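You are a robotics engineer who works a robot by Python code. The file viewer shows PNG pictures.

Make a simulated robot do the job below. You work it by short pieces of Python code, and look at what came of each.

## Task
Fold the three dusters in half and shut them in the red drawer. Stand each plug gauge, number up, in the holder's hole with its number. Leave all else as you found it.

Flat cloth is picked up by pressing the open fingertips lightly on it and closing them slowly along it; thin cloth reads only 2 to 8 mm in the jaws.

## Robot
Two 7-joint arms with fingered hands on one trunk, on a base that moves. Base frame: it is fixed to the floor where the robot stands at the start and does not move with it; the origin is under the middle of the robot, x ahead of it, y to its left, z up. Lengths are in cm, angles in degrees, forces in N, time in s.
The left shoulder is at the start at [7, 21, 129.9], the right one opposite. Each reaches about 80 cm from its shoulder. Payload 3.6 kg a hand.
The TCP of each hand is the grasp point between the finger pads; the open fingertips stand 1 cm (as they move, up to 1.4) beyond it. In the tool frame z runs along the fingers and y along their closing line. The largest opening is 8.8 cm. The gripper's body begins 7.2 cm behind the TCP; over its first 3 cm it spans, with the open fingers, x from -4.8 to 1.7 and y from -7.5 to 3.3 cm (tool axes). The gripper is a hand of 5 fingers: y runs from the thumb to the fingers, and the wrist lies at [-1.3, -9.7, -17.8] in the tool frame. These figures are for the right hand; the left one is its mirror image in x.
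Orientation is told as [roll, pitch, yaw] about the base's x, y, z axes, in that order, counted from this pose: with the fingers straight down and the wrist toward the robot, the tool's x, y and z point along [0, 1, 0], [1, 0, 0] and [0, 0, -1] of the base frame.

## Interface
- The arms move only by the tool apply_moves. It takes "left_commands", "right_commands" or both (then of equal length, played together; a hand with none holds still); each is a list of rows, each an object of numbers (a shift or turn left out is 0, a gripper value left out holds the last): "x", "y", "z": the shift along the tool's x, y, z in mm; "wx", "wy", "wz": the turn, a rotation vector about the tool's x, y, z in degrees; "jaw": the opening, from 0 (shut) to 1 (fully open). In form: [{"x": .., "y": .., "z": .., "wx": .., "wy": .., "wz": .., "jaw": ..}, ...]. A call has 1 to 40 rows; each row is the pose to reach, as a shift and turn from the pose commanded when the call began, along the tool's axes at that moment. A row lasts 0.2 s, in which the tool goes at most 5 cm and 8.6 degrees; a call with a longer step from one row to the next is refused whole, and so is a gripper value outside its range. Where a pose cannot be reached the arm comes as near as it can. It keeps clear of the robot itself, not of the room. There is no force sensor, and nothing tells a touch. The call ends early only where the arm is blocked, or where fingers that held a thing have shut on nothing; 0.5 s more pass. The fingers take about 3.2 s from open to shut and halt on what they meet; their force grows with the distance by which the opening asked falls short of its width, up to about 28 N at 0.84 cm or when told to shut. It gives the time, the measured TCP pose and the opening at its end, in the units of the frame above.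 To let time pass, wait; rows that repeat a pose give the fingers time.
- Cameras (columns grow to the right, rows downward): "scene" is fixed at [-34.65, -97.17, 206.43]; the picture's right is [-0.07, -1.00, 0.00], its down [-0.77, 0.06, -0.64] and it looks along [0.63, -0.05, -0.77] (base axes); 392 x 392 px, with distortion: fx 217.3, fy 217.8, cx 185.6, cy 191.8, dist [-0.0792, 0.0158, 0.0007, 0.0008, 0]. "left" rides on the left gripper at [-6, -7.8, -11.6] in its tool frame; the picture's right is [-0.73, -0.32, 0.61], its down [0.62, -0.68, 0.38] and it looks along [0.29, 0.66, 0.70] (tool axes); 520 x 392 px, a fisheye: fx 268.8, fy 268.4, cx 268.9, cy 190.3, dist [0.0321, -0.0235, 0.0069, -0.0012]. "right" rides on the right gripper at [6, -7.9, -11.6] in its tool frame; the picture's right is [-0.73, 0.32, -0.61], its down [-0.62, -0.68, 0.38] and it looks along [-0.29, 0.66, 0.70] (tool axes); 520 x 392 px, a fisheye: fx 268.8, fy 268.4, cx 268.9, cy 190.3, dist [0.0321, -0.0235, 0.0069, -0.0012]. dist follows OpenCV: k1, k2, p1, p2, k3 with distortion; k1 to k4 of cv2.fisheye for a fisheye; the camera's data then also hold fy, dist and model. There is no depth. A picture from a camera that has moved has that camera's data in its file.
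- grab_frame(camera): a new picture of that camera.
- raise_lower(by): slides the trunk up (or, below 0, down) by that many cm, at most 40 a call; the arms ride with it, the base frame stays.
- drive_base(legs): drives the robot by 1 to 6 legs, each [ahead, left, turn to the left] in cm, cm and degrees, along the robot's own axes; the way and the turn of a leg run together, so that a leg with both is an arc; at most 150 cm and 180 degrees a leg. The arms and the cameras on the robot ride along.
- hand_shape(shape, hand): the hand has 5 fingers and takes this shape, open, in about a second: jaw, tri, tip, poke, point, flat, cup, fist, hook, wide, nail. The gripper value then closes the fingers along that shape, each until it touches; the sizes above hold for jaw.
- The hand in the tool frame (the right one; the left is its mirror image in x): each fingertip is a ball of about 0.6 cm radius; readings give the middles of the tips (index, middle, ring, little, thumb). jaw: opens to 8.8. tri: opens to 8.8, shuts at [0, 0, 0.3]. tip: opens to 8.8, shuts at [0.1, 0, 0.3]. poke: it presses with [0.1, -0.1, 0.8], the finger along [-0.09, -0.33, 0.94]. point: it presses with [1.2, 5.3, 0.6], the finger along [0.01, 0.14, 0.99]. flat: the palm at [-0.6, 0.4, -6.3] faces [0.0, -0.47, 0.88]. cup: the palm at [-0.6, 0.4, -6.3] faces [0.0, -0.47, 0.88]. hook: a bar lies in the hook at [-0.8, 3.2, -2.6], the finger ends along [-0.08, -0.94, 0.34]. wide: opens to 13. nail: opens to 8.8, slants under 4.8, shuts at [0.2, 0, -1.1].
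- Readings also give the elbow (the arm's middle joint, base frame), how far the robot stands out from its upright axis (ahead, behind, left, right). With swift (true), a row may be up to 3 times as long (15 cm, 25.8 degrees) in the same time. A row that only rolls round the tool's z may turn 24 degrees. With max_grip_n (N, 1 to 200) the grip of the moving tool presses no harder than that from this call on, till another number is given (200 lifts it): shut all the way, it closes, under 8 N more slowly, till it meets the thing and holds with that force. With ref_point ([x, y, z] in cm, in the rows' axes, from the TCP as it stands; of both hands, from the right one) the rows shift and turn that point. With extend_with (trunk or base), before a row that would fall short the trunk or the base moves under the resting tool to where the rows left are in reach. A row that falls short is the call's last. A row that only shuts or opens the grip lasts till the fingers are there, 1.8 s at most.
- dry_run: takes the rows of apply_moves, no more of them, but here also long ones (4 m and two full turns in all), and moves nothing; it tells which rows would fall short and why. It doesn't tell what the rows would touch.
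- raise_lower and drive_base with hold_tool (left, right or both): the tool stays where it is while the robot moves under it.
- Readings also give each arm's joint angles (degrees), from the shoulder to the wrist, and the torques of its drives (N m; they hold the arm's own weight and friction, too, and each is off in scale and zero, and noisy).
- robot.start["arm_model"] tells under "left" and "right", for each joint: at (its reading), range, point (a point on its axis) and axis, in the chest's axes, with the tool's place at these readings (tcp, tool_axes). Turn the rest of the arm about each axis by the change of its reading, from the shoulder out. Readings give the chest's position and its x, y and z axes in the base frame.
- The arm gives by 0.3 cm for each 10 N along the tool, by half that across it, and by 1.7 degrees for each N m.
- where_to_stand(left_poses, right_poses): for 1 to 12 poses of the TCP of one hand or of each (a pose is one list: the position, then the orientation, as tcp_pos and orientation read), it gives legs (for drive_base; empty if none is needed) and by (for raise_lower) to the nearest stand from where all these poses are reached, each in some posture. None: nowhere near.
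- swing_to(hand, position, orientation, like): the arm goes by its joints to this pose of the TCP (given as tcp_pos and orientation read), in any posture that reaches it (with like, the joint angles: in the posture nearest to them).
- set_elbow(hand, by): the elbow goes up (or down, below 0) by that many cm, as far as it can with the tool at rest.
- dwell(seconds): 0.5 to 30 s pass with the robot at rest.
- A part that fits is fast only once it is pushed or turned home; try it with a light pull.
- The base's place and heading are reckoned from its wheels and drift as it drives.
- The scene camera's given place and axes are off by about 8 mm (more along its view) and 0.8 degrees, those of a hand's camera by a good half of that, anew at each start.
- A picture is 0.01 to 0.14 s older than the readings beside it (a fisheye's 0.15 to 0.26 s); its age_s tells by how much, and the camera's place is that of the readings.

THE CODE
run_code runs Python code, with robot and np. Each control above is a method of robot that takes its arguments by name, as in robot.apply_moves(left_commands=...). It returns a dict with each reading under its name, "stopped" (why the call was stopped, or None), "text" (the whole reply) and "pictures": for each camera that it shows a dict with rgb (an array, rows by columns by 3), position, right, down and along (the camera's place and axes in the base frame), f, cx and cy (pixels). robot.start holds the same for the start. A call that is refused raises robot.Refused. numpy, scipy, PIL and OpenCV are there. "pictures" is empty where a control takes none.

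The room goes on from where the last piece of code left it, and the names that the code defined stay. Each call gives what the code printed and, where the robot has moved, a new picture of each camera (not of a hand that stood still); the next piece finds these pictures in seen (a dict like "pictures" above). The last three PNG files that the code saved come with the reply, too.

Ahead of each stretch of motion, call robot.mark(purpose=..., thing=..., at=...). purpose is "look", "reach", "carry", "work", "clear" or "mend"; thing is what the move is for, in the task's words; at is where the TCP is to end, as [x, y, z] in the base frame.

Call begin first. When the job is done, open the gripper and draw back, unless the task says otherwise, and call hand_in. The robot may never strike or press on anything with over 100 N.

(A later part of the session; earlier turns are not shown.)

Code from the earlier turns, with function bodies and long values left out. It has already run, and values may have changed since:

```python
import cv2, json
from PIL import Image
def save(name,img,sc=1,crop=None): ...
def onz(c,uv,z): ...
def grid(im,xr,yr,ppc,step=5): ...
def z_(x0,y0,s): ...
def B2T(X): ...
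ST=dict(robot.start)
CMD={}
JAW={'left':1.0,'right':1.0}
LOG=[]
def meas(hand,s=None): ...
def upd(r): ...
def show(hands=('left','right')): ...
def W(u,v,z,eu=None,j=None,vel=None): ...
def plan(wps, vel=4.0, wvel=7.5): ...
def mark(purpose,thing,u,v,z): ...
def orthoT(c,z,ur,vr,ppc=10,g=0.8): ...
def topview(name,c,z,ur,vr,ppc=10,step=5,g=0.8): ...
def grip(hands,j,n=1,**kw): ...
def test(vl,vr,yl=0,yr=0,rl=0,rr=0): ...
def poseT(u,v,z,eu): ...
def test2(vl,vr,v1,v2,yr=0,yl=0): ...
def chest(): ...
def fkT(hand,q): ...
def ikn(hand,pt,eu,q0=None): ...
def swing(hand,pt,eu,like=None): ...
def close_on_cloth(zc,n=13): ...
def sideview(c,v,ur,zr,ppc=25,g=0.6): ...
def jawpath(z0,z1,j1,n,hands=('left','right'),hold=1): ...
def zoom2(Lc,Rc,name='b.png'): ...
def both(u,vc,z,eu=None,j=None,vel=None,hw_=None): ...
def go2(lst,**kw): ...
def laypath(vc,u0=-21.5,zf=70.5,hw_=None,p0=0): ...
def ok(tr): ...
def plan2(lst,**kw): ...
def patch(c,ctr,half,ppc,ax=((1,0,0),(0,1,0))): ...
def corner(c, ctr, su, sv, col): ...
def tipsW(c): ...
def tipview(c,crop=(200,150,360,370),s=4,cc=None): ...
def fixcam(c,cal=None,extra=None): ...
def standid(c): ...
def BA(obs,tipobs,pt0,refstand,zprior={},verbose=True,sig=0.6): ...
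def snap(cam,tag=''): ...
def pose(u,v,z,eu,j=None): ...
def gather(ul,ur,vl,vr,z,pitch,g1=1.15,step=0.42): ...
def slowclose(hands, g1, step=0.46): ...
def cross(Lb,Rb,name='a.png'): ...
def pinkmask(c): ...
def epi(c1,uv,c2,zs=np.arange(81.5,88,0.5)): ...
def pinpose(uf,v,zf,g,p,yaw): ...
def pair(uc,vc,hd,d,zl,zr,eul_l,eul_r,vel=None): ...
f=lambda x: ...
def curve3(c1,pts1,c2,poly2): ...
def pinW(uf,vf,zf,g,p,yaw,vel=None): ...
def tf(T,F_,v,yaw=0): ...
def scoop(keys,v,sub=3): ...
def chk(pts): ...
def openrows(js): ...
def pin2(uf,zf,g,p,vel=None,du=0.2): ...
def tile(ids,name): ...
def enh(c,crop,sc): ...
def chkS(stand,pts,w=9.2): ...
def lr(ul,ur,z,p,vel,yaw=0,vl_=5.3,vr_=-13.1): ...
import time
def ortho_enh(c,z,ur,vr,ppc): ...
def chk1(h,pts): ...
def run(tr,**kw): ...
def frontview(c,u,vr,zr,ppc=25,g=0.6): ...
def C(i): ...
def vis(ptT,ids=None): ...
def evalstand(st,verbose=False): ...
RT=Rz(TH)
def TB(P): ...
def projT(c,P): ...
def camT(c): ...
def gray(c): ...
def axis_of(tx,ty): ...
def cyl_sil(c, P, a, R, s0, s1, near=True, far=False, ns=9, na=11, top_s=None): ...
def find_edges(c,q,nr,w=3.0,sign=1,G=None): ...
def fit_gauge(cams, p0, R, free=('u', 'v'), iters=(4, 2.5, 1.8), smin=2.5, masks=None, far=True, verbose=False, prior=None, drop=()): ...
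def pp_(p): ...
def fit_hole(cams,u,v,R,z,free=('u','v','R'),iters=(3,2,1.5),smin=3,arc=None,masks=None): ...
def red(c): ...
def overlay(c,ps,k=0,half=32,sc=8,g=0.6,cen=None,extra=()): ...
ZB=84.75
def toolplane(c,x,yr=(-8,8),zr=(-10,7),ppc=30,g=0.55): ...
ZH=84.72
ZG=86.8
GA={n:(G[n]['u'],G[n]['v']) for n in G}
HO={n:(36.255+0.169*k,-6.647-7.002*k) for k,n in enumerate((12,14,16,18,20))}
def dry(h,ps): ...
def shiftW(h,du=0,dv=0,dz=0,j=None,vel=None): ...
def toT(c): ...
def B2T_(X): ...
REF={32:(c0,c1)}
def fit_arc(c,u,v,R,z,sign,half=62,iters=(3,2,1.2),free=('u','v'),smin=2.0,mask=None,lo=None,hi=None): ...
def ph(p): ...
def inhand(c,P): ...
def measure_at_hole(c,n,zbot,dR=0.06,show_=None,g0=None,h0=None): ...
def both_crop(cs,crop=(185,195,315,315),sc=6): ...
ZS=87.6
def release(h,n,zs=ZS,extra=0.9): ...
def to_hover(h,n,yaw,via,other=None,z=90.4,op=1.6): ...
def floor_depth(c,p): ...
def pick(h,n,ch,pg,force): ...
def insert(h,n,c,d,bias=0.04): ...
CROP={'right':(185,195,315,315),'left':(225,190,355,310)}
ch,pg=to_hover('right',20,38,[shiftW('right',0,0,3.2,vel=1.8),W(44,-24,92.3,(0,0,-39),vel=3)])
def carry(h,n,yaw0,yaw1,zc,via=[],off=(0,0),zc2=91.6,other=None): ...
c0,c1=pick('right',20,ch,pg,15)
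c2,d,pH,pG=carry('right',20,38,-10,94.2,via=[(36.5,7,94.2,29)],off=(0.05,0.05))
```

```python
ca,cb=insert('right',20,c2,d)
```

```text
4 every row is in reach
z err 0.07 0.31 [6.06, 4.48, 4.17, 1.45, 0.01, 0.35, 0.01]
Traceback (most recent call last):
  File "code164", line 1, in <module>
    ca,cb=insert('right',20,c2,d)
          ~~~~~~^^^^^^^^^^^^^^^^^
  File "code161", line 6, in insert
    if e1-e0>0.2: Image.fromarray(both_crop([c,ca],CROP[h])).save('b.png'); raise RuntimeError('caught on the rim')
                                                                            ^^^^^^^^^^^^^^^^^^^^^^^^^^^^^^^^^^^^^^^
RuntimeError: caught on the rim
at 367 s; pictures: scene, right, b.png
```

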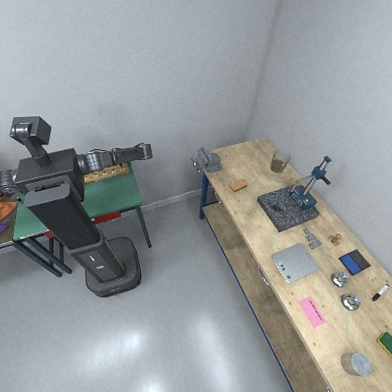

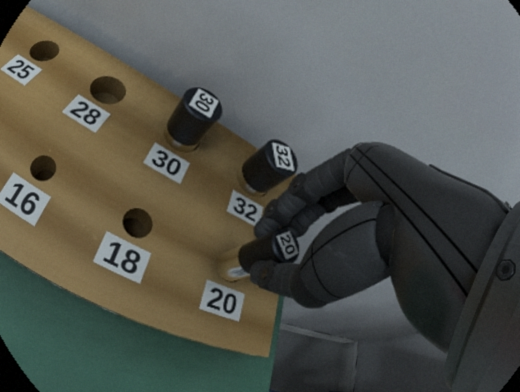

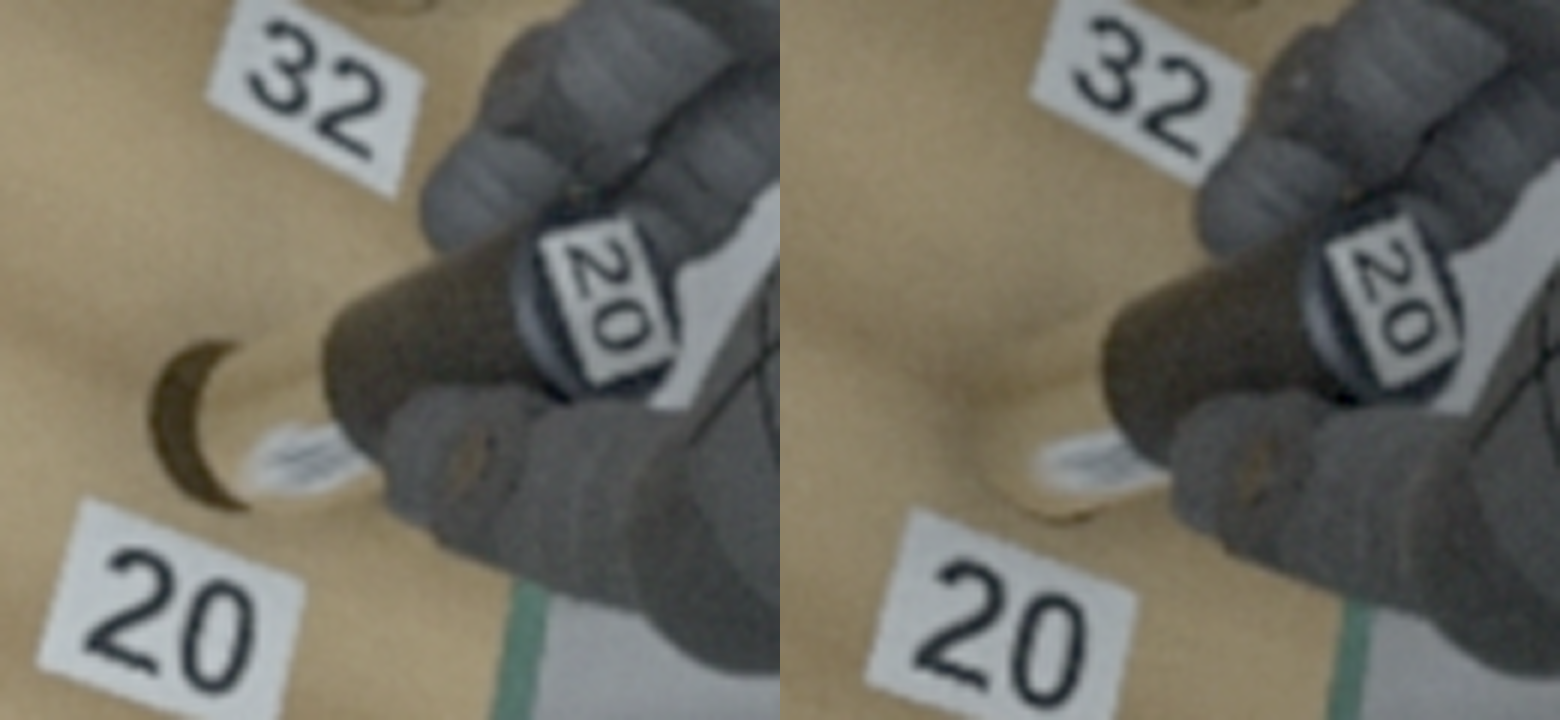

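```python
ca=LOG[-1]; ca=fixcam(ca)
def holes_shift(c,ns,n):
    A=[];B=[]
    for k in ns:
        p=fit_hole([c],*HO[k],k/20+.05,ZH); 
        print(' ',k,np.round([p['u']-HO[k][0],p['v']-HO[k][1],p['R']-k/20,p['rms']],3),p['n']); A.append(HO[k]); B.append((p['u'],p['v']))
    A=np.array(A)@[1,1j]; B=np.array(B)@[1,1j]; s=((B-B.mean())*np.conj(A-A.mean())).sum()/(abs(A-A.mean())**2).sum(); x=B.mean()+s*(HO[n][0]+1j*HO[n][1]-A.mean())
    print('  scale',round(abs(s),4),'rot',round(np.degrees(np.angle(s)),2),'hole',round(x.real,3),round(x.imag,3)); return np.array([x.real,x.imag]),abs(s)
holes_shift(c2,(18,16,28),20); holes_shift(ca,(18,16,28),20)
p,R=toT(ca); print(p,p+R@np.array([-0.21,0.09,4.86]))
# label 20 as a near landmark
for c in (c2,ca):
    im=orthoT(c,ZH,(32,40),(-39,-31),60,0.6); c['o']=im
a,b=[cv2.cvtColor(c['o'],cv2.COLOR_RGB2GRAY).astype(np.float32) for c in (c2,ca)]
t=a[240:400,120:360]; r=cv2.matchTemplate(b,t,cv2.TM_CCOEFF_NORMED); k=np.unravel_index(r.argmax(),r.shape); print('label shift du,dv',-(k[0]-240)/60,-(k[1]-120)/60,r.max())
Image.fromarray(np.hstack([grid(c['o'].copy(),(32,40),(-39,-31),60,1) for c in (c2,ca)])).save('a.png')
```

```text
18 [0.07 0.01 0.06 0.13] 36
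  16 [0.06 0.07 0.06 0.03] 36
  28 [0.13 0.02 0.05 0.07] 36
  scale 1.0065 rot -0.16 hole 36.97 -34.69
  18 [0.07 0.03 0.06 0.11] 36
  16 [0.06 0.08 0.06 0.03] 36
  28 [0.14 0.04 0.06 0.11] 36
  scale 1.0064 rot -0.16 hole 36.972 -34.675
[ 37.01 -34.41  89.53] [ 37.07 -34.63  84.67]
label shift du,dv 0.0 0.016666666666666666 0.9896873
at 367 s; pictures: a.png
```

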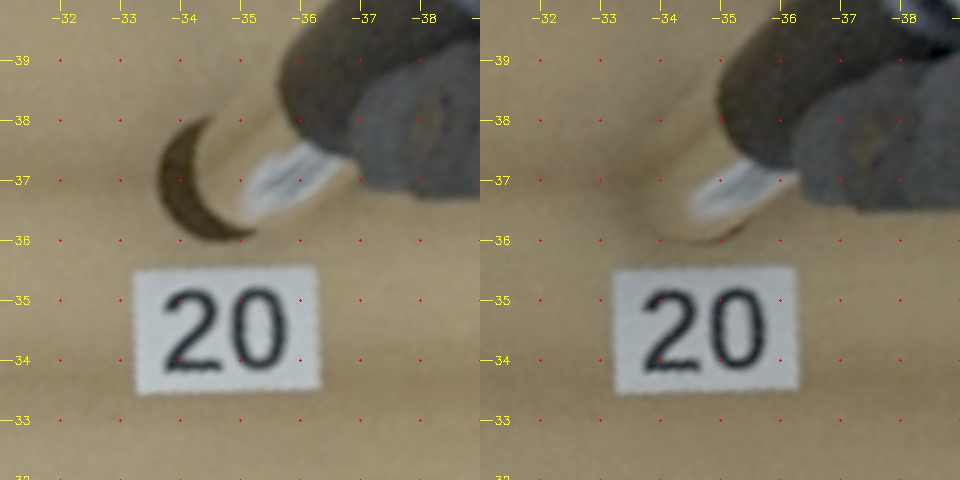

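```python
def retry(h,n,d,zs=(89.6,89.55,89.4,89.2)):
    p,R=CMD[h]; z0=p[2]; dd=RT@np.r_[d,0]; dz=toT(REF[n][1])[0][2]-86.84
    run({h:[(p+dd*(0.5 if i==0 else 1)+[0,0,z+dz-z0],R,None) for i,z in enumerate(zs)]})
    e1=meas(h)[0][2]-CMD[h][0][2]; ca=snap(h,f'g{n} in'); print('z err',round(e1,2),ST[h+'_joint torques'],toT(ca)[0].round(2))
    if e1>0.22: Image.fromarray(both_crop([ca],CROP[h])).save('b.png'); raise RuntimeError('caught on the rim')
    p,R=CMD[h]; z0=p[2]
    run({h:[(p+[0,0,z+dz-z0],R,None) for z in (88.7,88.15,87.7,87.45)]})
    cb=snap(h,f'g{n} seated'); show([h]); Image.fromarray(both_crop([ca,cb],CROP[h],5)).save('b.png'); return ca,cb
mark('mend','plug gauge 20',*HO[20],ZS)
ca,cb=retry('right',20,(-0.08,-0.08))
```

```text
4 every row is in reach
z err 0.34 [5.77, 4.53, 3.82, 1.32, -0.02, 0.16, 0.05] [ 36.91 -34.51  89.51]
Traceback (most recent call last):
  File "code166", line 10, in <module>
    ca,cb=retry('right',20,(-0.08,-0.08))
          ~~~~~^^^^^^^^^^^^^^^^^^^^^^^^^^
  File "code166", line 5, in retry
    if e1>0.22: Image.fromarray(both_crop([ca],CROP[h])).save('b.png'); raise RuntimeError('caught on the rim')
                                                                        ^^^^^^^^^^^^^^^^^^^^^^^^^^^^^^^^^^^^^^^
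RuntimeError: caught on the rim
at 368 s; pictures: scene, b.png
```

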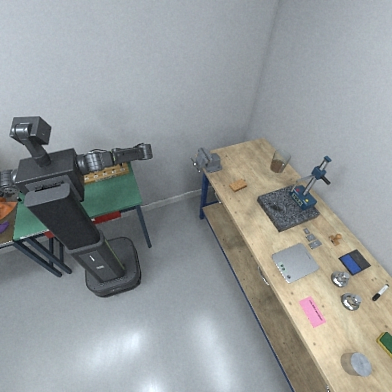

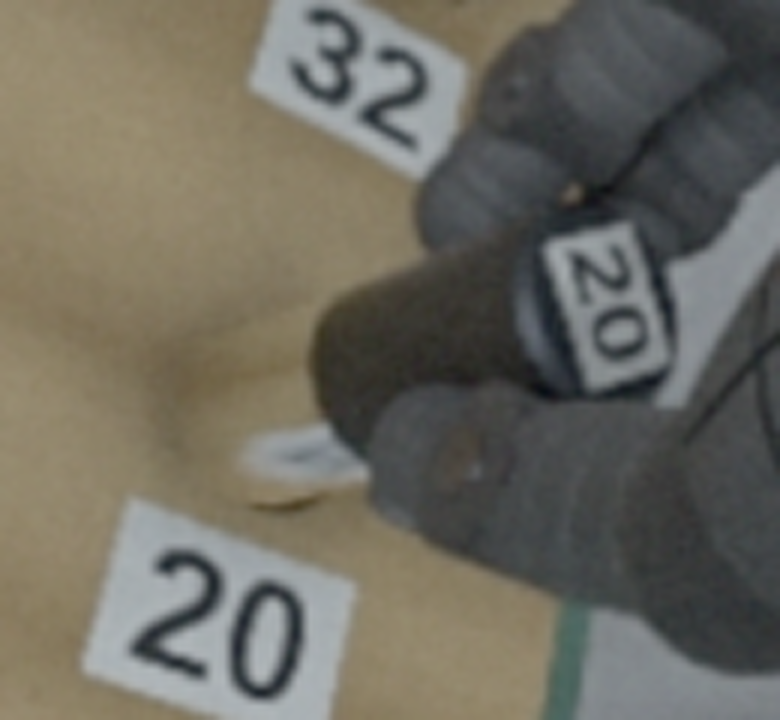

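```python
z=B2T_(CMD['right'][0])[2]
run(plan({'right':[shiftW('right',0,0,90.15-z,vel=0.5)]})); show(['right'])
c=snap('right','g20 again'); zbot=81.95+toT(c)[0][2]-toT(REF[20][1])[0][2]
d,pH,pG=measure_at_hole(c,20,zbot,show_='a.png')
Image.fromarray(both_crop([REF[20][1],c2,c],sc=4)).save('b.png')
def tilt_est(c,n,zbot,pG,drop=(1,)):
    p=fit_gauge([c],dict(u=pG['u'],v=pG['v'],zb=zbot+2.8,dR=-.02),n/20,free=('u','v'),far=False,drop=drop); return p
for cc in (c2,c):
    zb=81.95+toT(cc)[0][2]-toT(REF[20][1])[0][2]; _,a,b=measure_at_hole(cc,20,zb); p=tilt_est(cc,20,zb,b); print(pp_(p),inhand(cc,[p['u'],p['v'],zb+2.8]))
```

```text
2 every row is in reach
right T [ 36.85 -34.44  90.15] eul [  0.   0. -10.] err [-0.14  0.02  0.  ] gap 0.96 q [47.7, 66.9, -82.5, 111.1, 22.2, -52.8, 78.7] tq [9.1, 6.09, 6.08, 1.77, -0.38, 0.19, 0.0]
base T [-10.07  -3.3 ] -1.0 chest z 130.12 t 369.1
hole u=36.999 v=-34.619 R=1.060 z=84.720 rms=0.220 n=31 | foot u=36.917 v=-34.473 R=1.000 z=85.290 rms=0.117 n=32 | corr [ 0.08 -0.15] | inhand [-0.02  0.07  4.86]
hole u=37.015 v=-34.671 R=1.060 z=84.720 rms=0.136 n=36 | foot u=36.951 v=-34.920 R=1.000 z=85.460 rms=0.155 n=32 | corr [0.07 0.25] | inhand [-0.21  0.09  4.86]
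u=36.936 v=-34.841 zb=88.260 L=3.200 dR=-0.020 tx=0.000 ty=0.000 rms=0.076 n=10 [-0.14  0.06  2.06]
hole u=36.999 v=-34.619 R=1.060 z=84.720 rms=0.220 n=31 | foot u=36.917 v=-34.473 R=1.000 z=85.290 rms=0.117 n=32 | corr [ 0.08 -0.15] | inhand [-0.02  0.07  4.86]
u=36.829 v=-34.422 zb=88.090 L=3.200 dR=-0.020 tx=0.000 ty=0.000 rms=0.166 n=10 [ 0.02 -0.03  2.06]
at 369 s; pictures: scene, right, a.png, b.png
```

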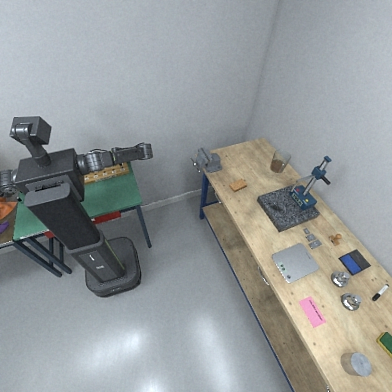

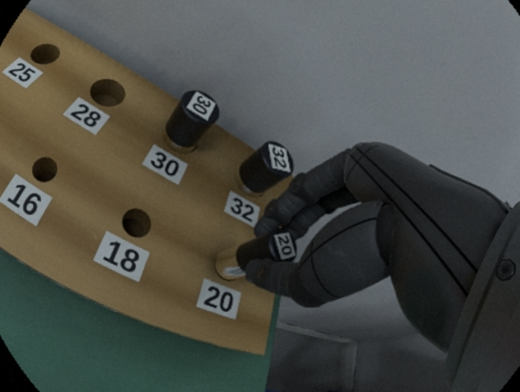

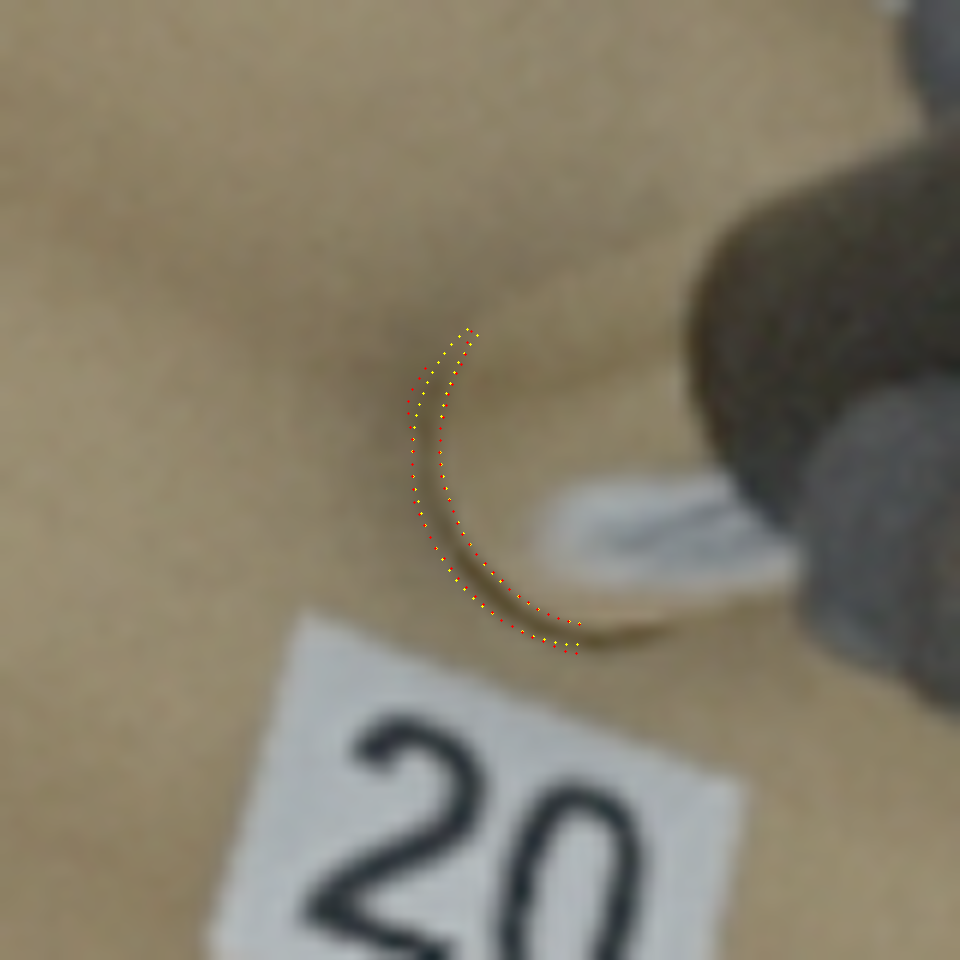

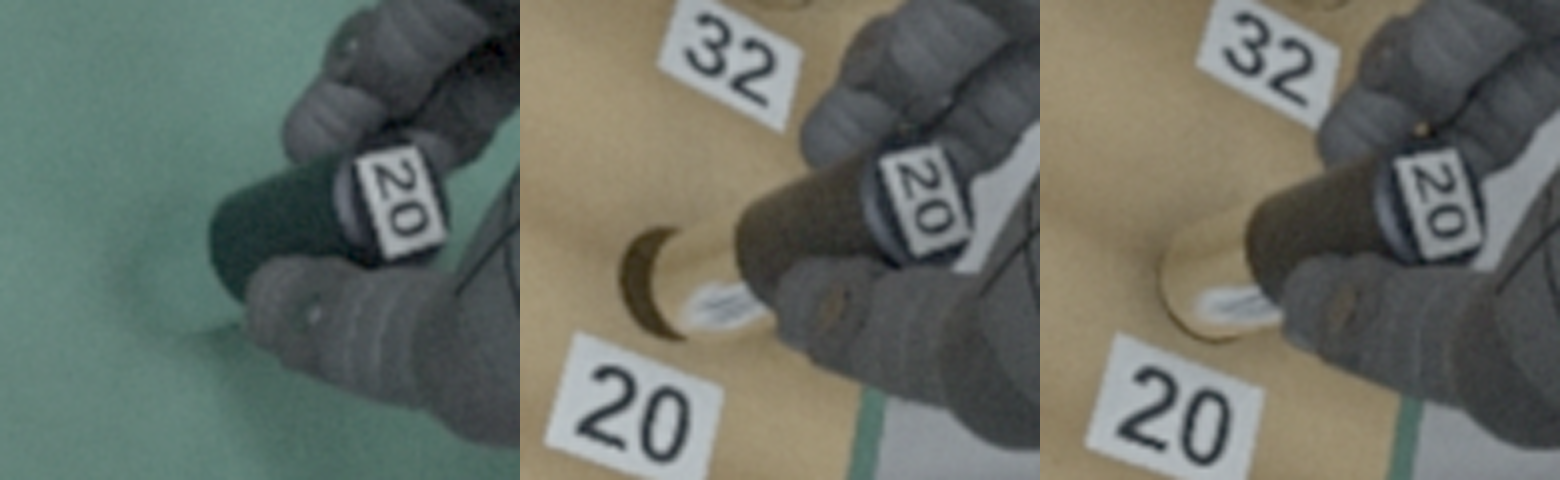

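```python
def calm(h,tag): time.sleep(0.6); return snap(h,tag)
run(plan({'right':[shiftW('right',0.19,-0.25,0.1,vel=0.3)]})); show(['right'])
c=calm('right','g20 again2'); zbot=81.95+toT(c)[0][2]-toT(REF[20][1])[0][2]
d,pH,pG=measure_at_hole(c,20,zbot,show_='a.png')
holes_shift(c,(18,16,28),20); p=tilt_est(c,20,zbot,pG); print(pp_(p),inhand(c,[p['u'],p['v'],zbot+2.8]))
print(B2T(c['raw'][0]),B2T(LOG[-2]['position']))
```

```text
2 every row is in reach
right T [ 37.05 -34.73  90.3 ] eul [  0.1   0.  -10. ] err [-0.13 -0.01  0.05] gap 0.96 q [48.0, 67.1, -82.4, 110.8, 22.8, -52.4, 78.1] tq [9.0, 6.43, 6.05, 1.63, -0.36, 0.26, 0.0]
base T [-10.07  -3.3 ] -1.0 chest z 130.12 t 369.9
hole u=37.088 v=-34.806 R=1.060 z=84.720 rms=0.028 n=36 | foot u=37.070 v=-34.741 R=1.000 z=85.440 rms=0.149 n=32 | corr [ 0.02 -0.07] | inhand [-0.02  0.02  4.86]
  18 [ 0.14 -0.09  0.06  0.14] 36
  16 [ 0.13 -0.02  0.07  0.07] 36
  28 [ 0.24 -0.06  0.06  0.01] 36
  scale 1.0101 rot -0.19 hole 37.038 -34.825
u=37.019 v=-34.721 zb=88.240 L=3.200 dR=-0.020 tx=0.000 ty=0.000 rms=0.129 n=10 [-0.   -0.03  2.06]
[ 30.37 -27.48 101.94] [ 30.18 -27.17 101.8 ]
at 370 s; pictures: scene, a.png
```

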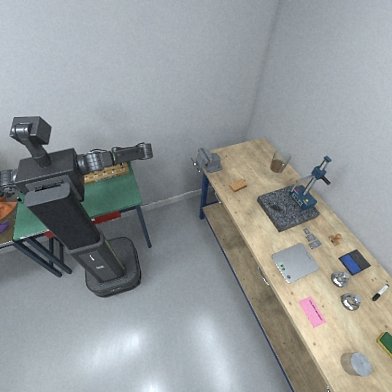

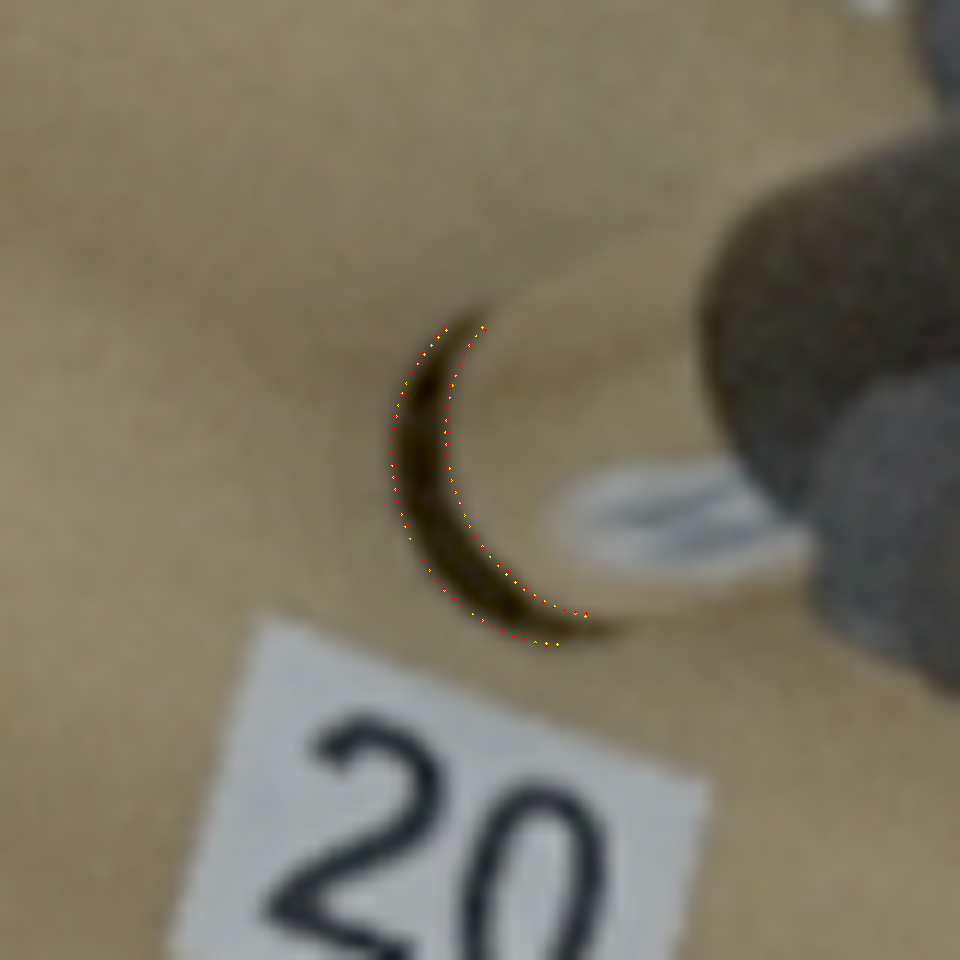

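```python
def subpix_shift(a,b,m):
    t=a[m:-m,m:-m]; r=cv2.matchTemplate(b,t,cv2.TM_CCOEFF_NORMED); k=np.unravel_index(r.argmax(),r.shape); o=[]
    for ax in (0,1):
        i=k[ax]; f=(lambda j:r[j,k[1]]) if ax==0 else (lambda j:r[k[0],j])
        o.append(i-m+(0.5*(f(i-1)-f(i+1))/(f(i-1)-2*f(i)+f(i+1)) if 0<i<r.shape[ax]-1 else 0))
    return np.array(o),r.max()
def label_shift(ca,cb,n):
    u,v=HO[n]; lu=u-(2.55 if n>=22 else 2.2); ur=(lu-1.5,lu+1.5); vr=(v-1.9,v+2.1)
    a,b=[cv2.cvtColor(orthoT(c,ZH,ur,vr,40,1.0),cv2.COLOR_RGB2GRAY).astype(np.float32) for c in (ca,cb)]
    s,q=subpix_shift(a,b,14); return -s/40,q
def black_inhand(c,n,h):
    p,R=toT(c); zb=81.95+p[2]-toT(REF[n][1])[0][2]+2.8
    f=fit_gauge([c],dict(u=p[0],v=p[1],zb=zb,dR=-.02),n/20,free=('u','v'),far=False,drop=(1,) if h=='right' else (0,),iters=(4,2.5,1.8))
    return inhand(c,[f['u'],f['v'],zb])[:2],f
def grip_shift(ca,cb,h,n):
    # image shift of the gauge's black part between two pictures -> tool x,y shift
    p,R=toT(ca); P=p+R@np.array([0,0,-1.1]); q=projT(ca,P)[0]; r=int(n/20*18*0.75)+2; x,y=int(round(q[0])),int(round(q[1])); m=6
    a,b=[cv2.resize(gray(c)[y-r-m:y+r+m,x-r-m:x+r+m].astype(np.float32),None,fx=4,fy=4,interpolation=cv2.INTER_CUBIC) for c in (ca,cb)]
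    s,qq=subpix_shift(a,b,4*m); s=s[::-1]/4
    J=np.c_[projT(ca,P+R[:,0]*0.1)[0]-q,projT(ca,P+R[:,1]*0.1)[0]-q]/0.1
    return np.linalg.solve(J,s),qq
def residual(h,n,cA,pH,pG,cB,bias=0.05):
    s,q=label_shift(cA,cB,n); hole=np.array([pH['u'],pH['v']])+s
    ih=inhand(cA,[pG['u'],pG['v'],pG['z']]); g,qg=grip_shift(cA,cB,h,n); ih[:2]+=g
    p,R=toT(cB); foot=p+R@ih; vd=hole-camT(cB)[:2]; vd/=np.linalg.norm(vd); d=hole-foot[:2]+bias*vd
    print('label',s.round(3),round(q,3),'grip shift',g.round(3),round(qg,3),'foot z',round(foot[2]-ZH,2),'residual',d.round(3)); return d
def lower_to(h,n,d,z,steps=2):
    p,R=CMD[h]; z0=p[2]; z=z+toT(REF[n][1])[0][2]-86.84; dd=RT@np.r_[d,0]
    run({h:[(p+dd+[0,0,(z-z0)*(i+1)/steps],R,None) for i in range(steps)]})
cA=c
lower_to('right',20,(0.055,-0.105),89.85)
cB=calm('right','g20 rim'); show(['right']); d=residual('right',20,cA,pH,pG,cB)
Image.fromarray(both_crop([cA,cB],sc=6)).save('b.png')
```

```text
2 every row is in reach
right T [ 37.19 -34.9   89.91] eul [  0.1   0.  -10. ] err [-0.05 -0.08  0.09] gap 0.96 q [47.7, 66.8, -82.4, 109.9, 22.5, -51.8, 78.1] tq [8.35, 5.65, 6.05, 2.01, -0.52, 0.12, 0.08]
base T [-10.07  -3.3 ] -1.0 chest z 130.12 t 370.6
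label [-0.07  0.13] 0.99 grip shift [-0.01 -0.01] 0.991 foot z 0.33 residual [-0.14  0.22]
at 371 s; pictures: scene, right, b.png
```

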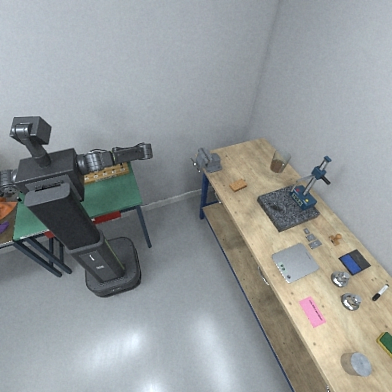

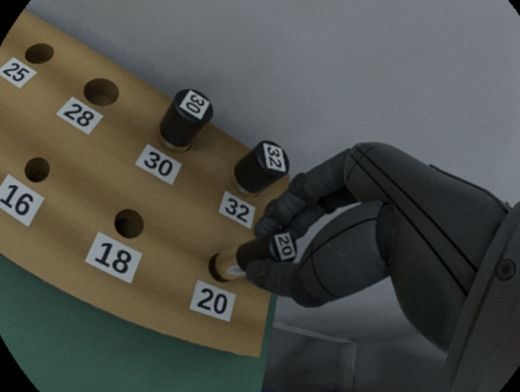

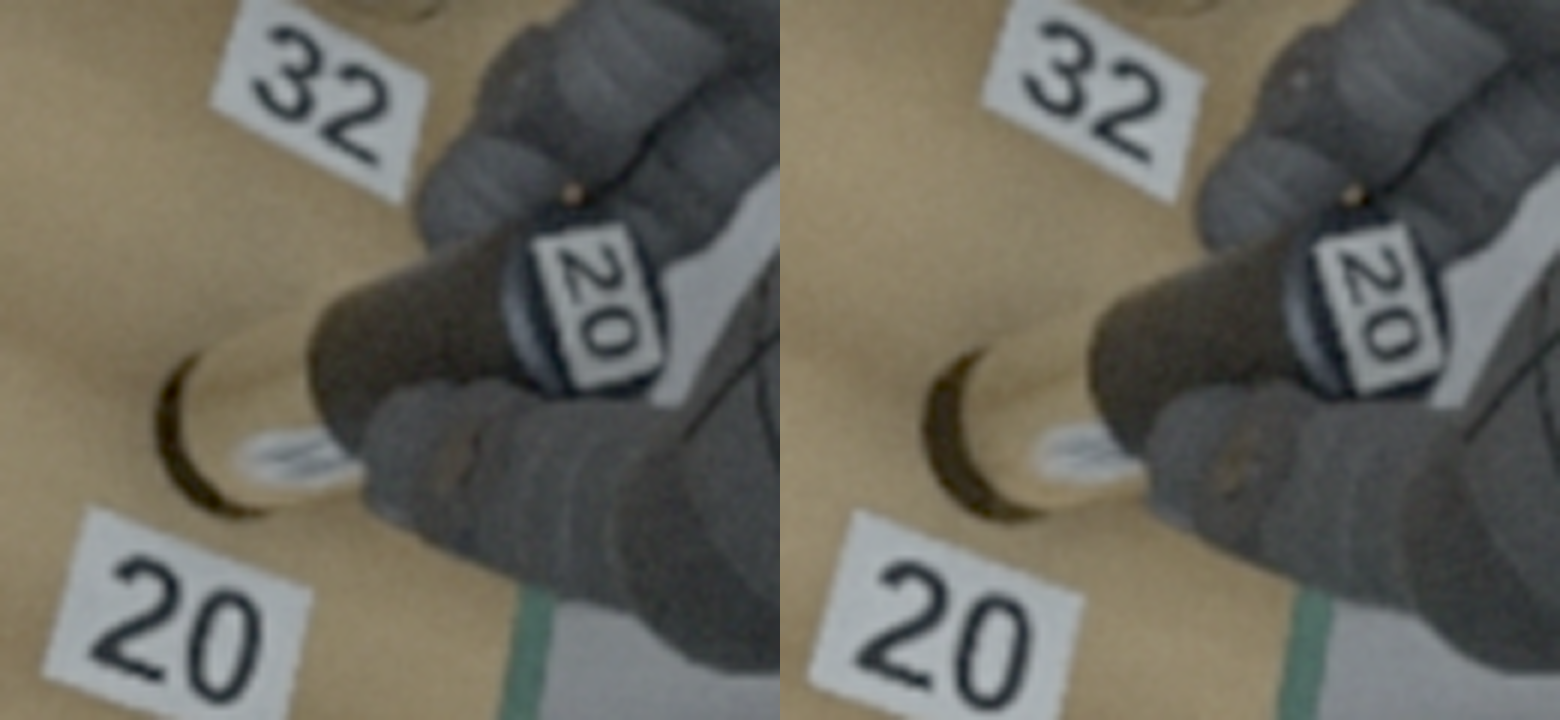

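```python
upd(robot.dwell(seconds=0.5))
cC=snap('right','g20 rim settled'); show(['right']); d=residual('right',20,cA,pH,pG,cC)
zbot=81.95+toT(cC)[0][2]-toT(REF[20][1])[0][2]
d2,pH2,pG2=measure_at_hole(cC,20,zbot,show_='a.png'); holes_shift(cC,(18,16,28),20)
Image.fromarray(both_crop([cB,cC],sc=6)).save('b.png')
```

```text
right T [ 37.17 -34.83  89.9 ] eul [  0.   0. -10.] err [-0.07 -0.01  0.08] gap 0.96 q [47.7, 66.7, -82.4, 109.9, 22.4, -51.9, 78.1] tq [8.61, 5.75, 6.06, 1.84, -0.44, 0.18, 0.04]
base T [-10.07  -3.3 ] -1.0 chest z 130.12 t 371.1
label [-0.06  0.11] 0.989 grip shift [-0.02 -0.01] 0.992 foot z 0.32 residual [-0.12  0.13]
hole u=37.014 v=-34.702 R=1.060 z=84.720 rms=0.144 n=36 | foot u=37.195 v=-34.870 R=1.000 z=85.040 rms=0.158 n=32 | corr [-0.18  0.17] | inhand [-0.03  0.03  4.86]
  18 [ 0.07 -0.01  0.06  0.07] 36
  16 [0.06 0.05 0.06 0.01] 36
  28 [0.14 0.01 0.05 0.02] 36
  scale 1.0072 rot -0.14 hole 36.975 -34.715
at 371 s; pictures: scene, a.png, b.png
```

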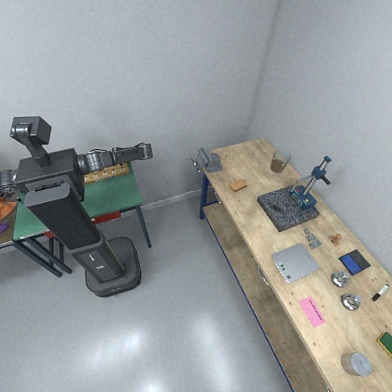

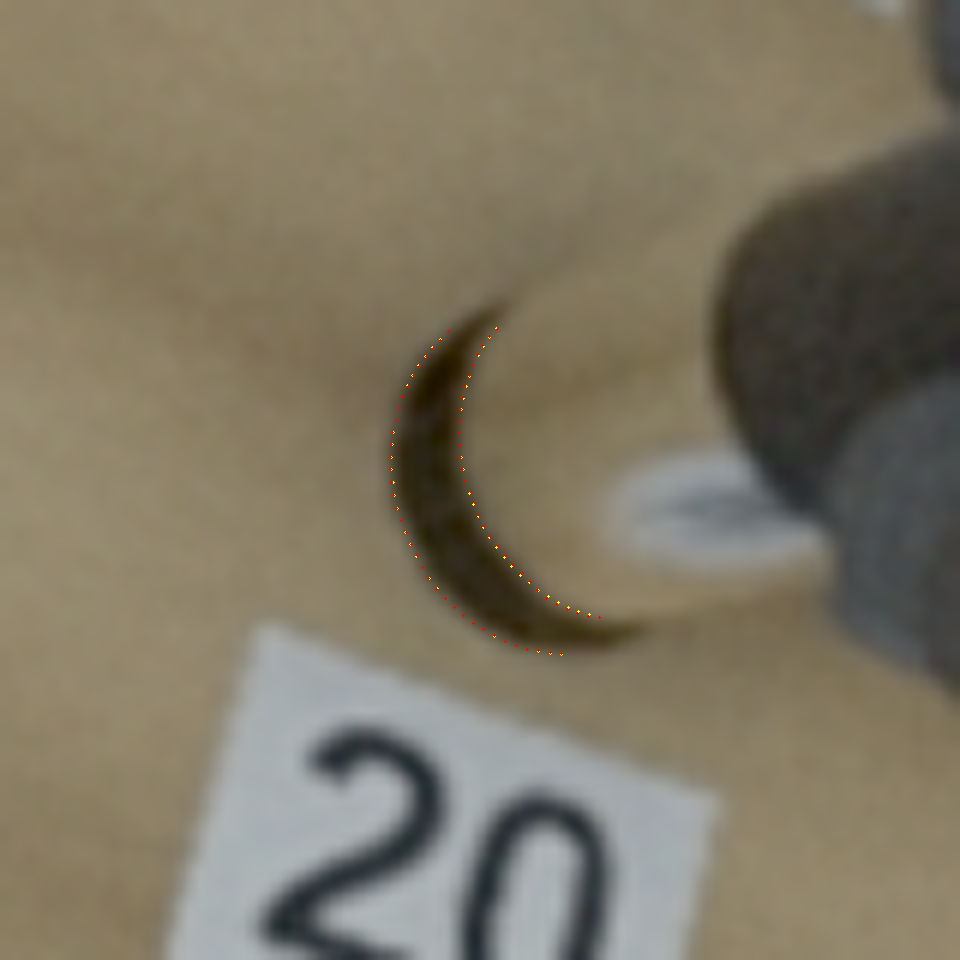

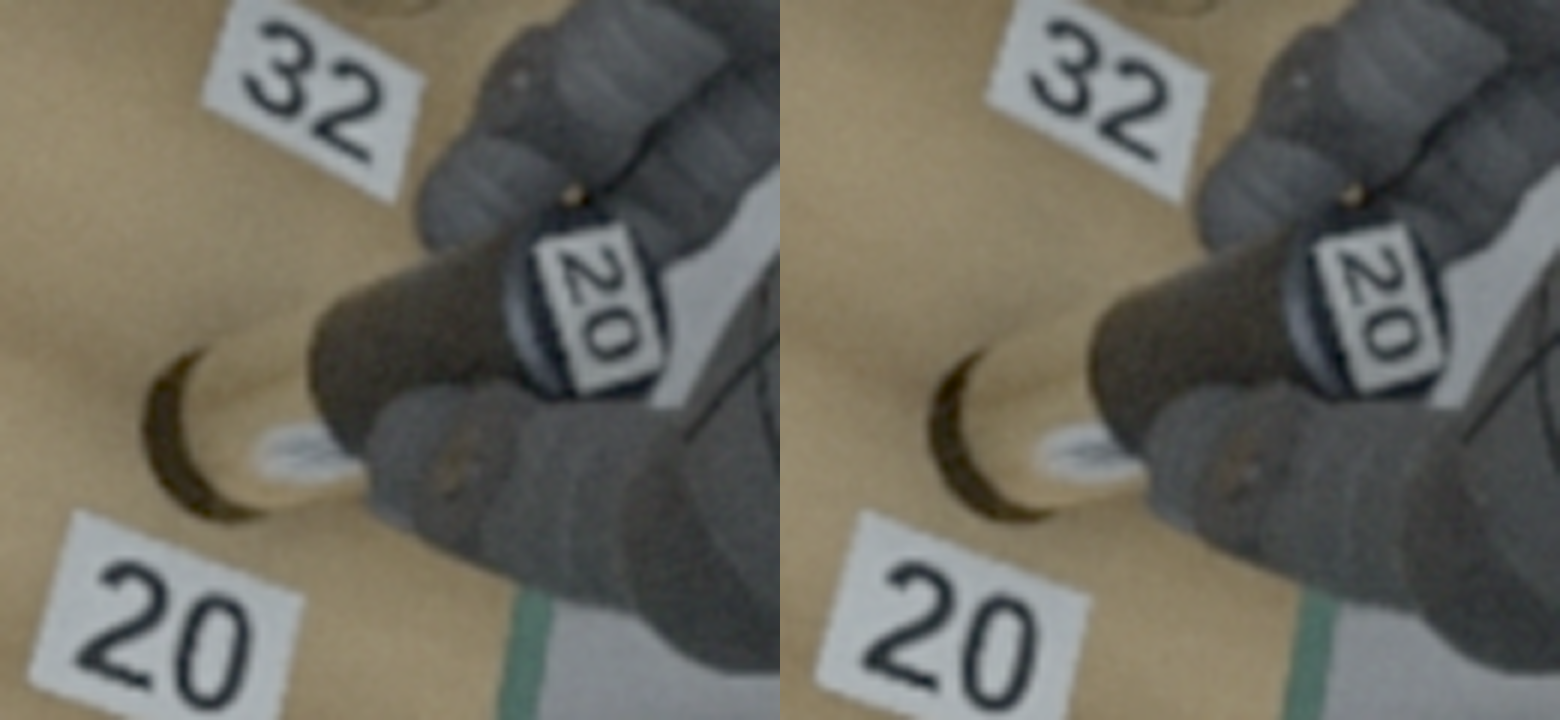

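```python
def nudge(h,d,dz=0,hold=2):
    p,R=CMD[h]; q=p+RT@np.r_[d,dz]; run({h:[(q,R,None)]*(1+hold)})
def seat(h,n,d=(0,0)):
    p,R=CMD[h]; z0=p[2]; dz=toT(REF[n][1])[0][2]-86.84; dd=RT@np.r_[d,0]; e0=meas(h)[0][2]-z0
    zs=[z for z in (90.0,89.75,89.5,89.25) if z+dz<z0-0.08]
    run({h:[(p+dd+[0,0,z+dz-z0],R,None) for z in zs]})
    e1=meas(h)[0][2]-CMD[h][0][2]; ca=snap(h,f'g{n} in'); print('z err',round(e0,2),round(e1,2),ST[h+'_joint torques'],toT(ca)[0].round(2))
    if e1>0.21+OFFZ[h]: Image.fromarray(both_crop([ca],CROP[h])).save('b.png'); raise RuntimeError('caught on the rim')
    p,R=CMD[h]; z0=p[2]
    run({h:[(p+[0,0,z+dz-z0],R,None) for z in (88.7,88.15,87.7,87.45)]})
    cb=snap(h,f'g{n} seated'); show([h]); Image.fromarray(both_crop([ca,cb],CROP[h],5)).save('b.png'); return ca,cb
OFFZ={'right':0.0,'left':0.0}
nudge('right',(-0.16,0.15))
cD=snap('right','g20 rim2'); show(['right']); d=residual('right',20,cC,pH2,pG2,cD,bias=0.03)
if np.linalg.norm(d)<0.055: ca,cb=seat('right',20,d*0.7)
```

```text
3 every row is in reach
right T [ 36.99 -34.73  89.9 ] eul [  0.   0. -10.] err [-0.09 -0.06  0.08] gap 0.96 q [47.5, 66.8, -82.4, 110.4, 22.1, -52.1, 78.5] tq [8.26, 6.38, 5.95, 1.8, -0.43, 0.22, 0.03]
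base T [-10.07  -3.3 ] -1.0 chest z 130.12 t 371.8
label [-0.03  0.01] 0.991 grip shift [0. 0.] 0.999 foot z 0.32 residual [-0.01  0.04]
3 every row is in reach
z err 0.08 0.07 [8.2, 5.44, 5.76, 1.73, -0.48, 0.27, 0.06] [ 37.01 -34.64  89.29]
4 every row is in reach
right T [ 37.01 -34.62  87.6 ] eul [  0.1   0.  -10. ] err [-0.06  0.02  0.18] gap 1.02 q [45.1, 64.6, -82.6, 106.9, 19.2, -50.1, 80.1] tq [7.29, 5.53, 4.91, 1.29, -0.39, 0.05, 0.02]
base T [-10.07  -3.3 ] -1.0 chest z 130.13 t 373.9
at 374 s; pictures: scene, right, b.png
```

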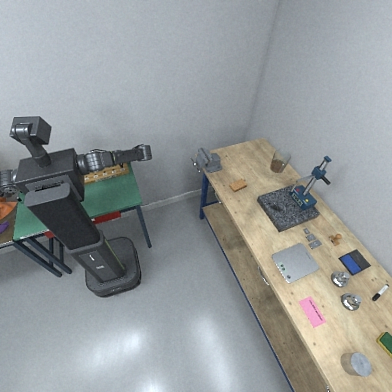

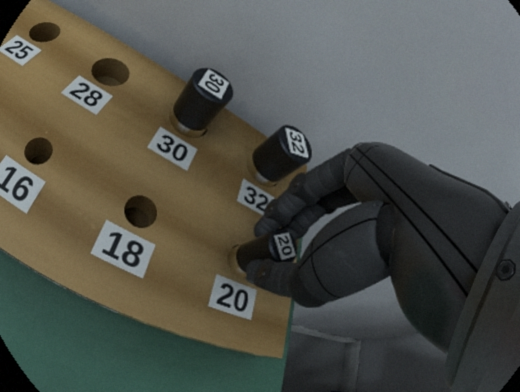

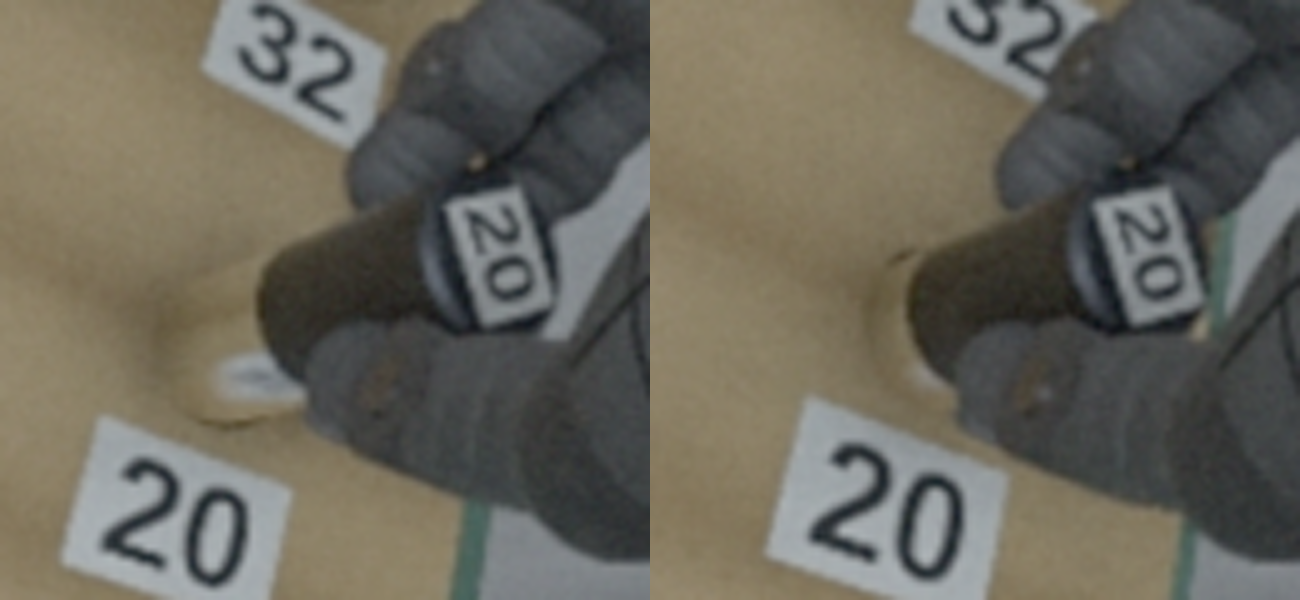

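```python
cw=[fixcam(c) for c in LOG if c['tag']=='g32 free'][0]
im=sideview(cw,-70,(40,58),(-2,16),30,0.8); im2=sideview(cw,-100,(40,58),(-2,16),30,0.8)
Image.fromarray(np.hstack([topview(None,cw,10,(38,58),(-130,-50),9,5,0.9),])).save('a.png')
save('r.png',enh(cw,(230,120,520,330),4))
cw2=[fixcam(c) for c in LOG if c['tag']=='g20 seated'][0]
Image.fromarray(topview(None,cw,81.95,(44,54),(-46,-14),40,1,0.7)).save('b.png')
```

```text
at 374 s; pictures: a.png, r.png, b.png
```

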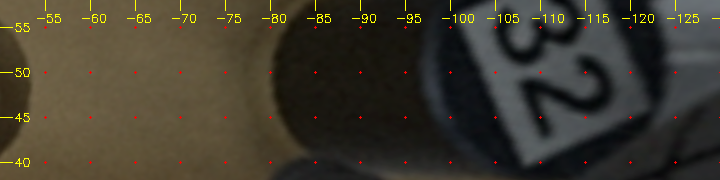

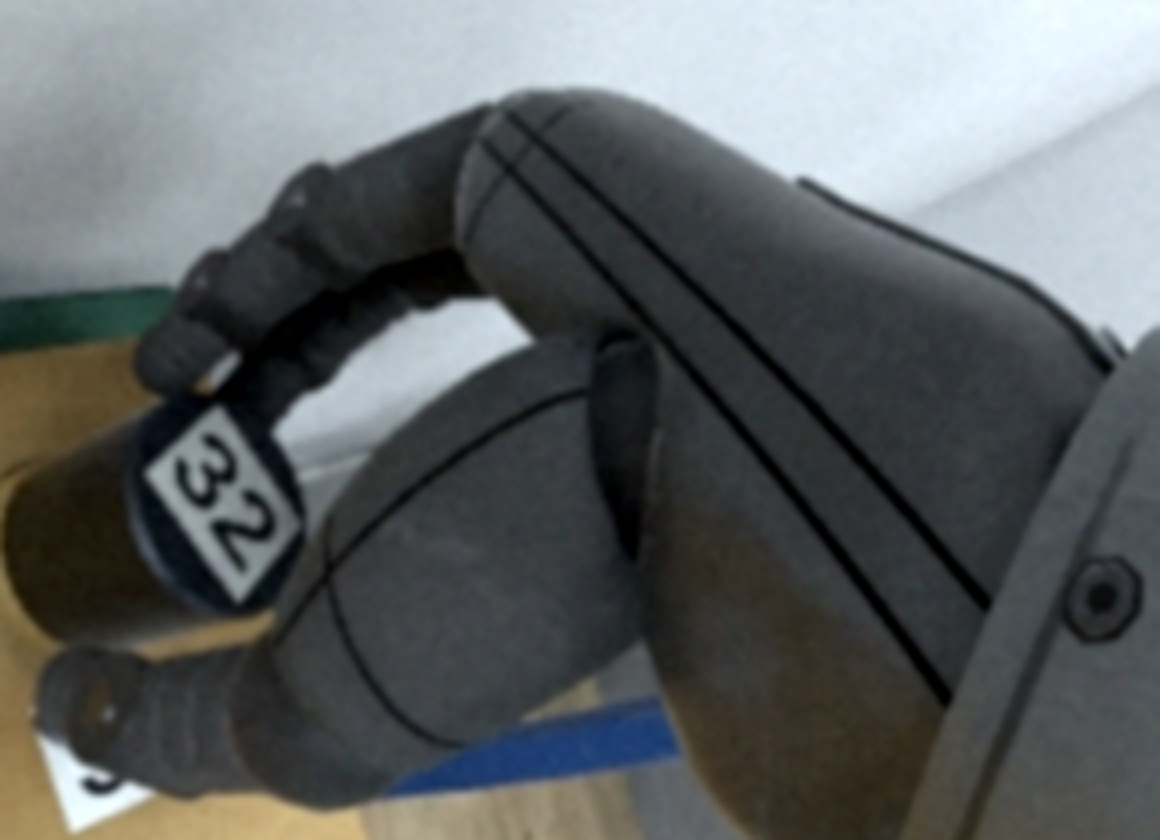

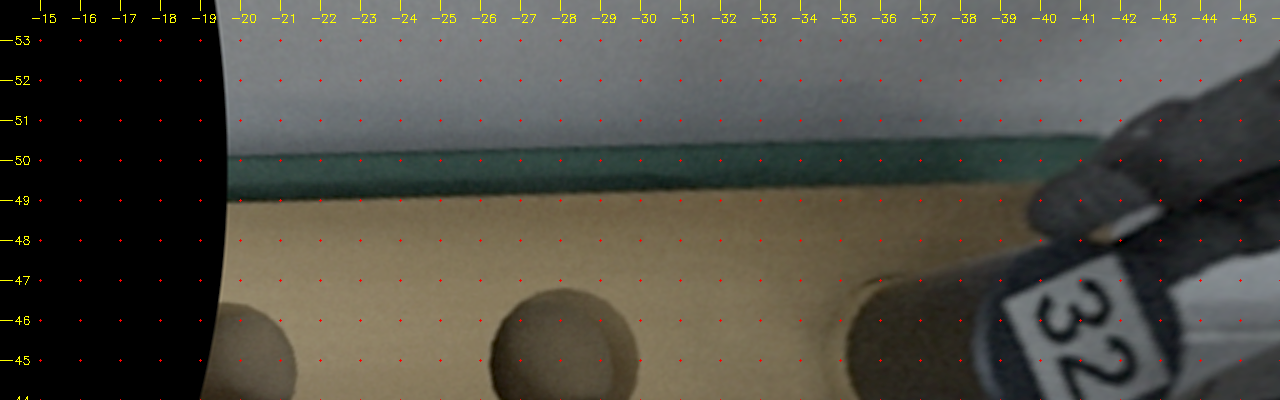

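```python
zz=z_(230,120,4)
for z in (8,10): print(B2T(onz(cw,[zz(300,470),zz(360,457)],z)).round(1).tolist())
mark('clear','plug gauge 20',24,-50,97)
release('right',20)
upd(robot.hand_shape(shape='tri',hand='left')); JAW['left']=1.0
def hold(tr,n=2):
    return {h:tr[h]+[(tr[h][-1][0],tr[h][-1][1],None)]*n for h in tr}
def to_hover(h,n,yaw,via,other=None,z=90.4,op=1.6):
    u,v=GA[n]; j=(n/10+op)/8.8; mark('reach',f'plug gauge {n}',u,v,ZG)
    p=B2T_(CMD[h][0]); d=np.array([u,v])-p[:2]; d/=np.linalg.norm(d)
    path=via+[W(u-0.6*d[0],v-0.6*d[1],92.3,(0,0,yaw),j),W(u,v,z+0.25,(0,0,yaw),j,vel=1.8),W(u,v,z,(0,0,yaw),j,vel=0.25)]
    wps={h:path}
    if other is not None: wps['left' if h=='right' else 'right']=other
    run(hold(plan(wps),1)); show([h])
    c=snap(h,f'g{n} hover'); p=fit_gauge([c],dict(u=u,v=v,dR=-.025),n/20,free=('u','v','dR'),far=n>=22)
    print(pp_(p),'inhand',inhand(c,[p['u'],p['v'],ZB]).round(2),ST[h+'_fingertips'])
    Image.fromarray(overlay(c,[p],0,50,8)).save('a.png'); return c,p
GA[18]=(41.5,27.46)
other=[shiftW('right',0,0,3.4,vel=1.8),W(25,-49,96.5,(0,-12,-20)),W(24.2,-49.8,96.9,(0,-13,-20)),W(24,-50,97,(0,-13,-20),vel=0.3)]
ch,pg=to_hover('left',18,0,[W(29,31,96.3,(0,-12,-0.7),0.88)],other=other)
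show(['right'])
```

```text
[[52.7, -127.4, 8.0], [52.4, -140.0, 8.0]]
[[52.5, -125.2, 10.0], [52.2, -137.4, 10.0]]
13 every row is in reach
left T [41.39 27.41 90.43] eul [0.2 0.  0. ] err [-0.11 -0.05  0.03] gap 3.14 q [35.6, 63.4, -62.1, 102.4, 32.4, -47.1, 53.8] tq [9.23, 6.35, 6.12, 2.03, -0.22, 0.38, 0.02]
base T [-10.07  -3.3 ] -1.0 chest z 130.02 t 380.2
u=41.365 v=27.533 zb=84.750 L=3.200 dR=-0.043 tx=0.000 ty=0.000 rms=0.150 n=28 inhand [ 0.1  -0.02  5.68] [[-0.69, 2.34, 0.33], [0.8, 2.21, 0.31], [2.1, -0.61, -4.7], [2.98, -0.68, -5.24], [0.07, -2.41, 0.26]]
right T [ 23.97 -50.08  96.98] eul [ -0.  -13.  -19.8] err [-0.03 -0.08 -0.02] gap 2.91 q [41.3, 104.9, -92.0, 127.6, -14.7, -38.1, 115.9] tq [1.76, 8.44, 3.99, 0.54, -0.3, -0.19, 0.04]
base T [-10.07  -3.3 ] -1.0 chest z 130.02 t 380.2
at 380 s; pictures: scene, right, left, a.png
```

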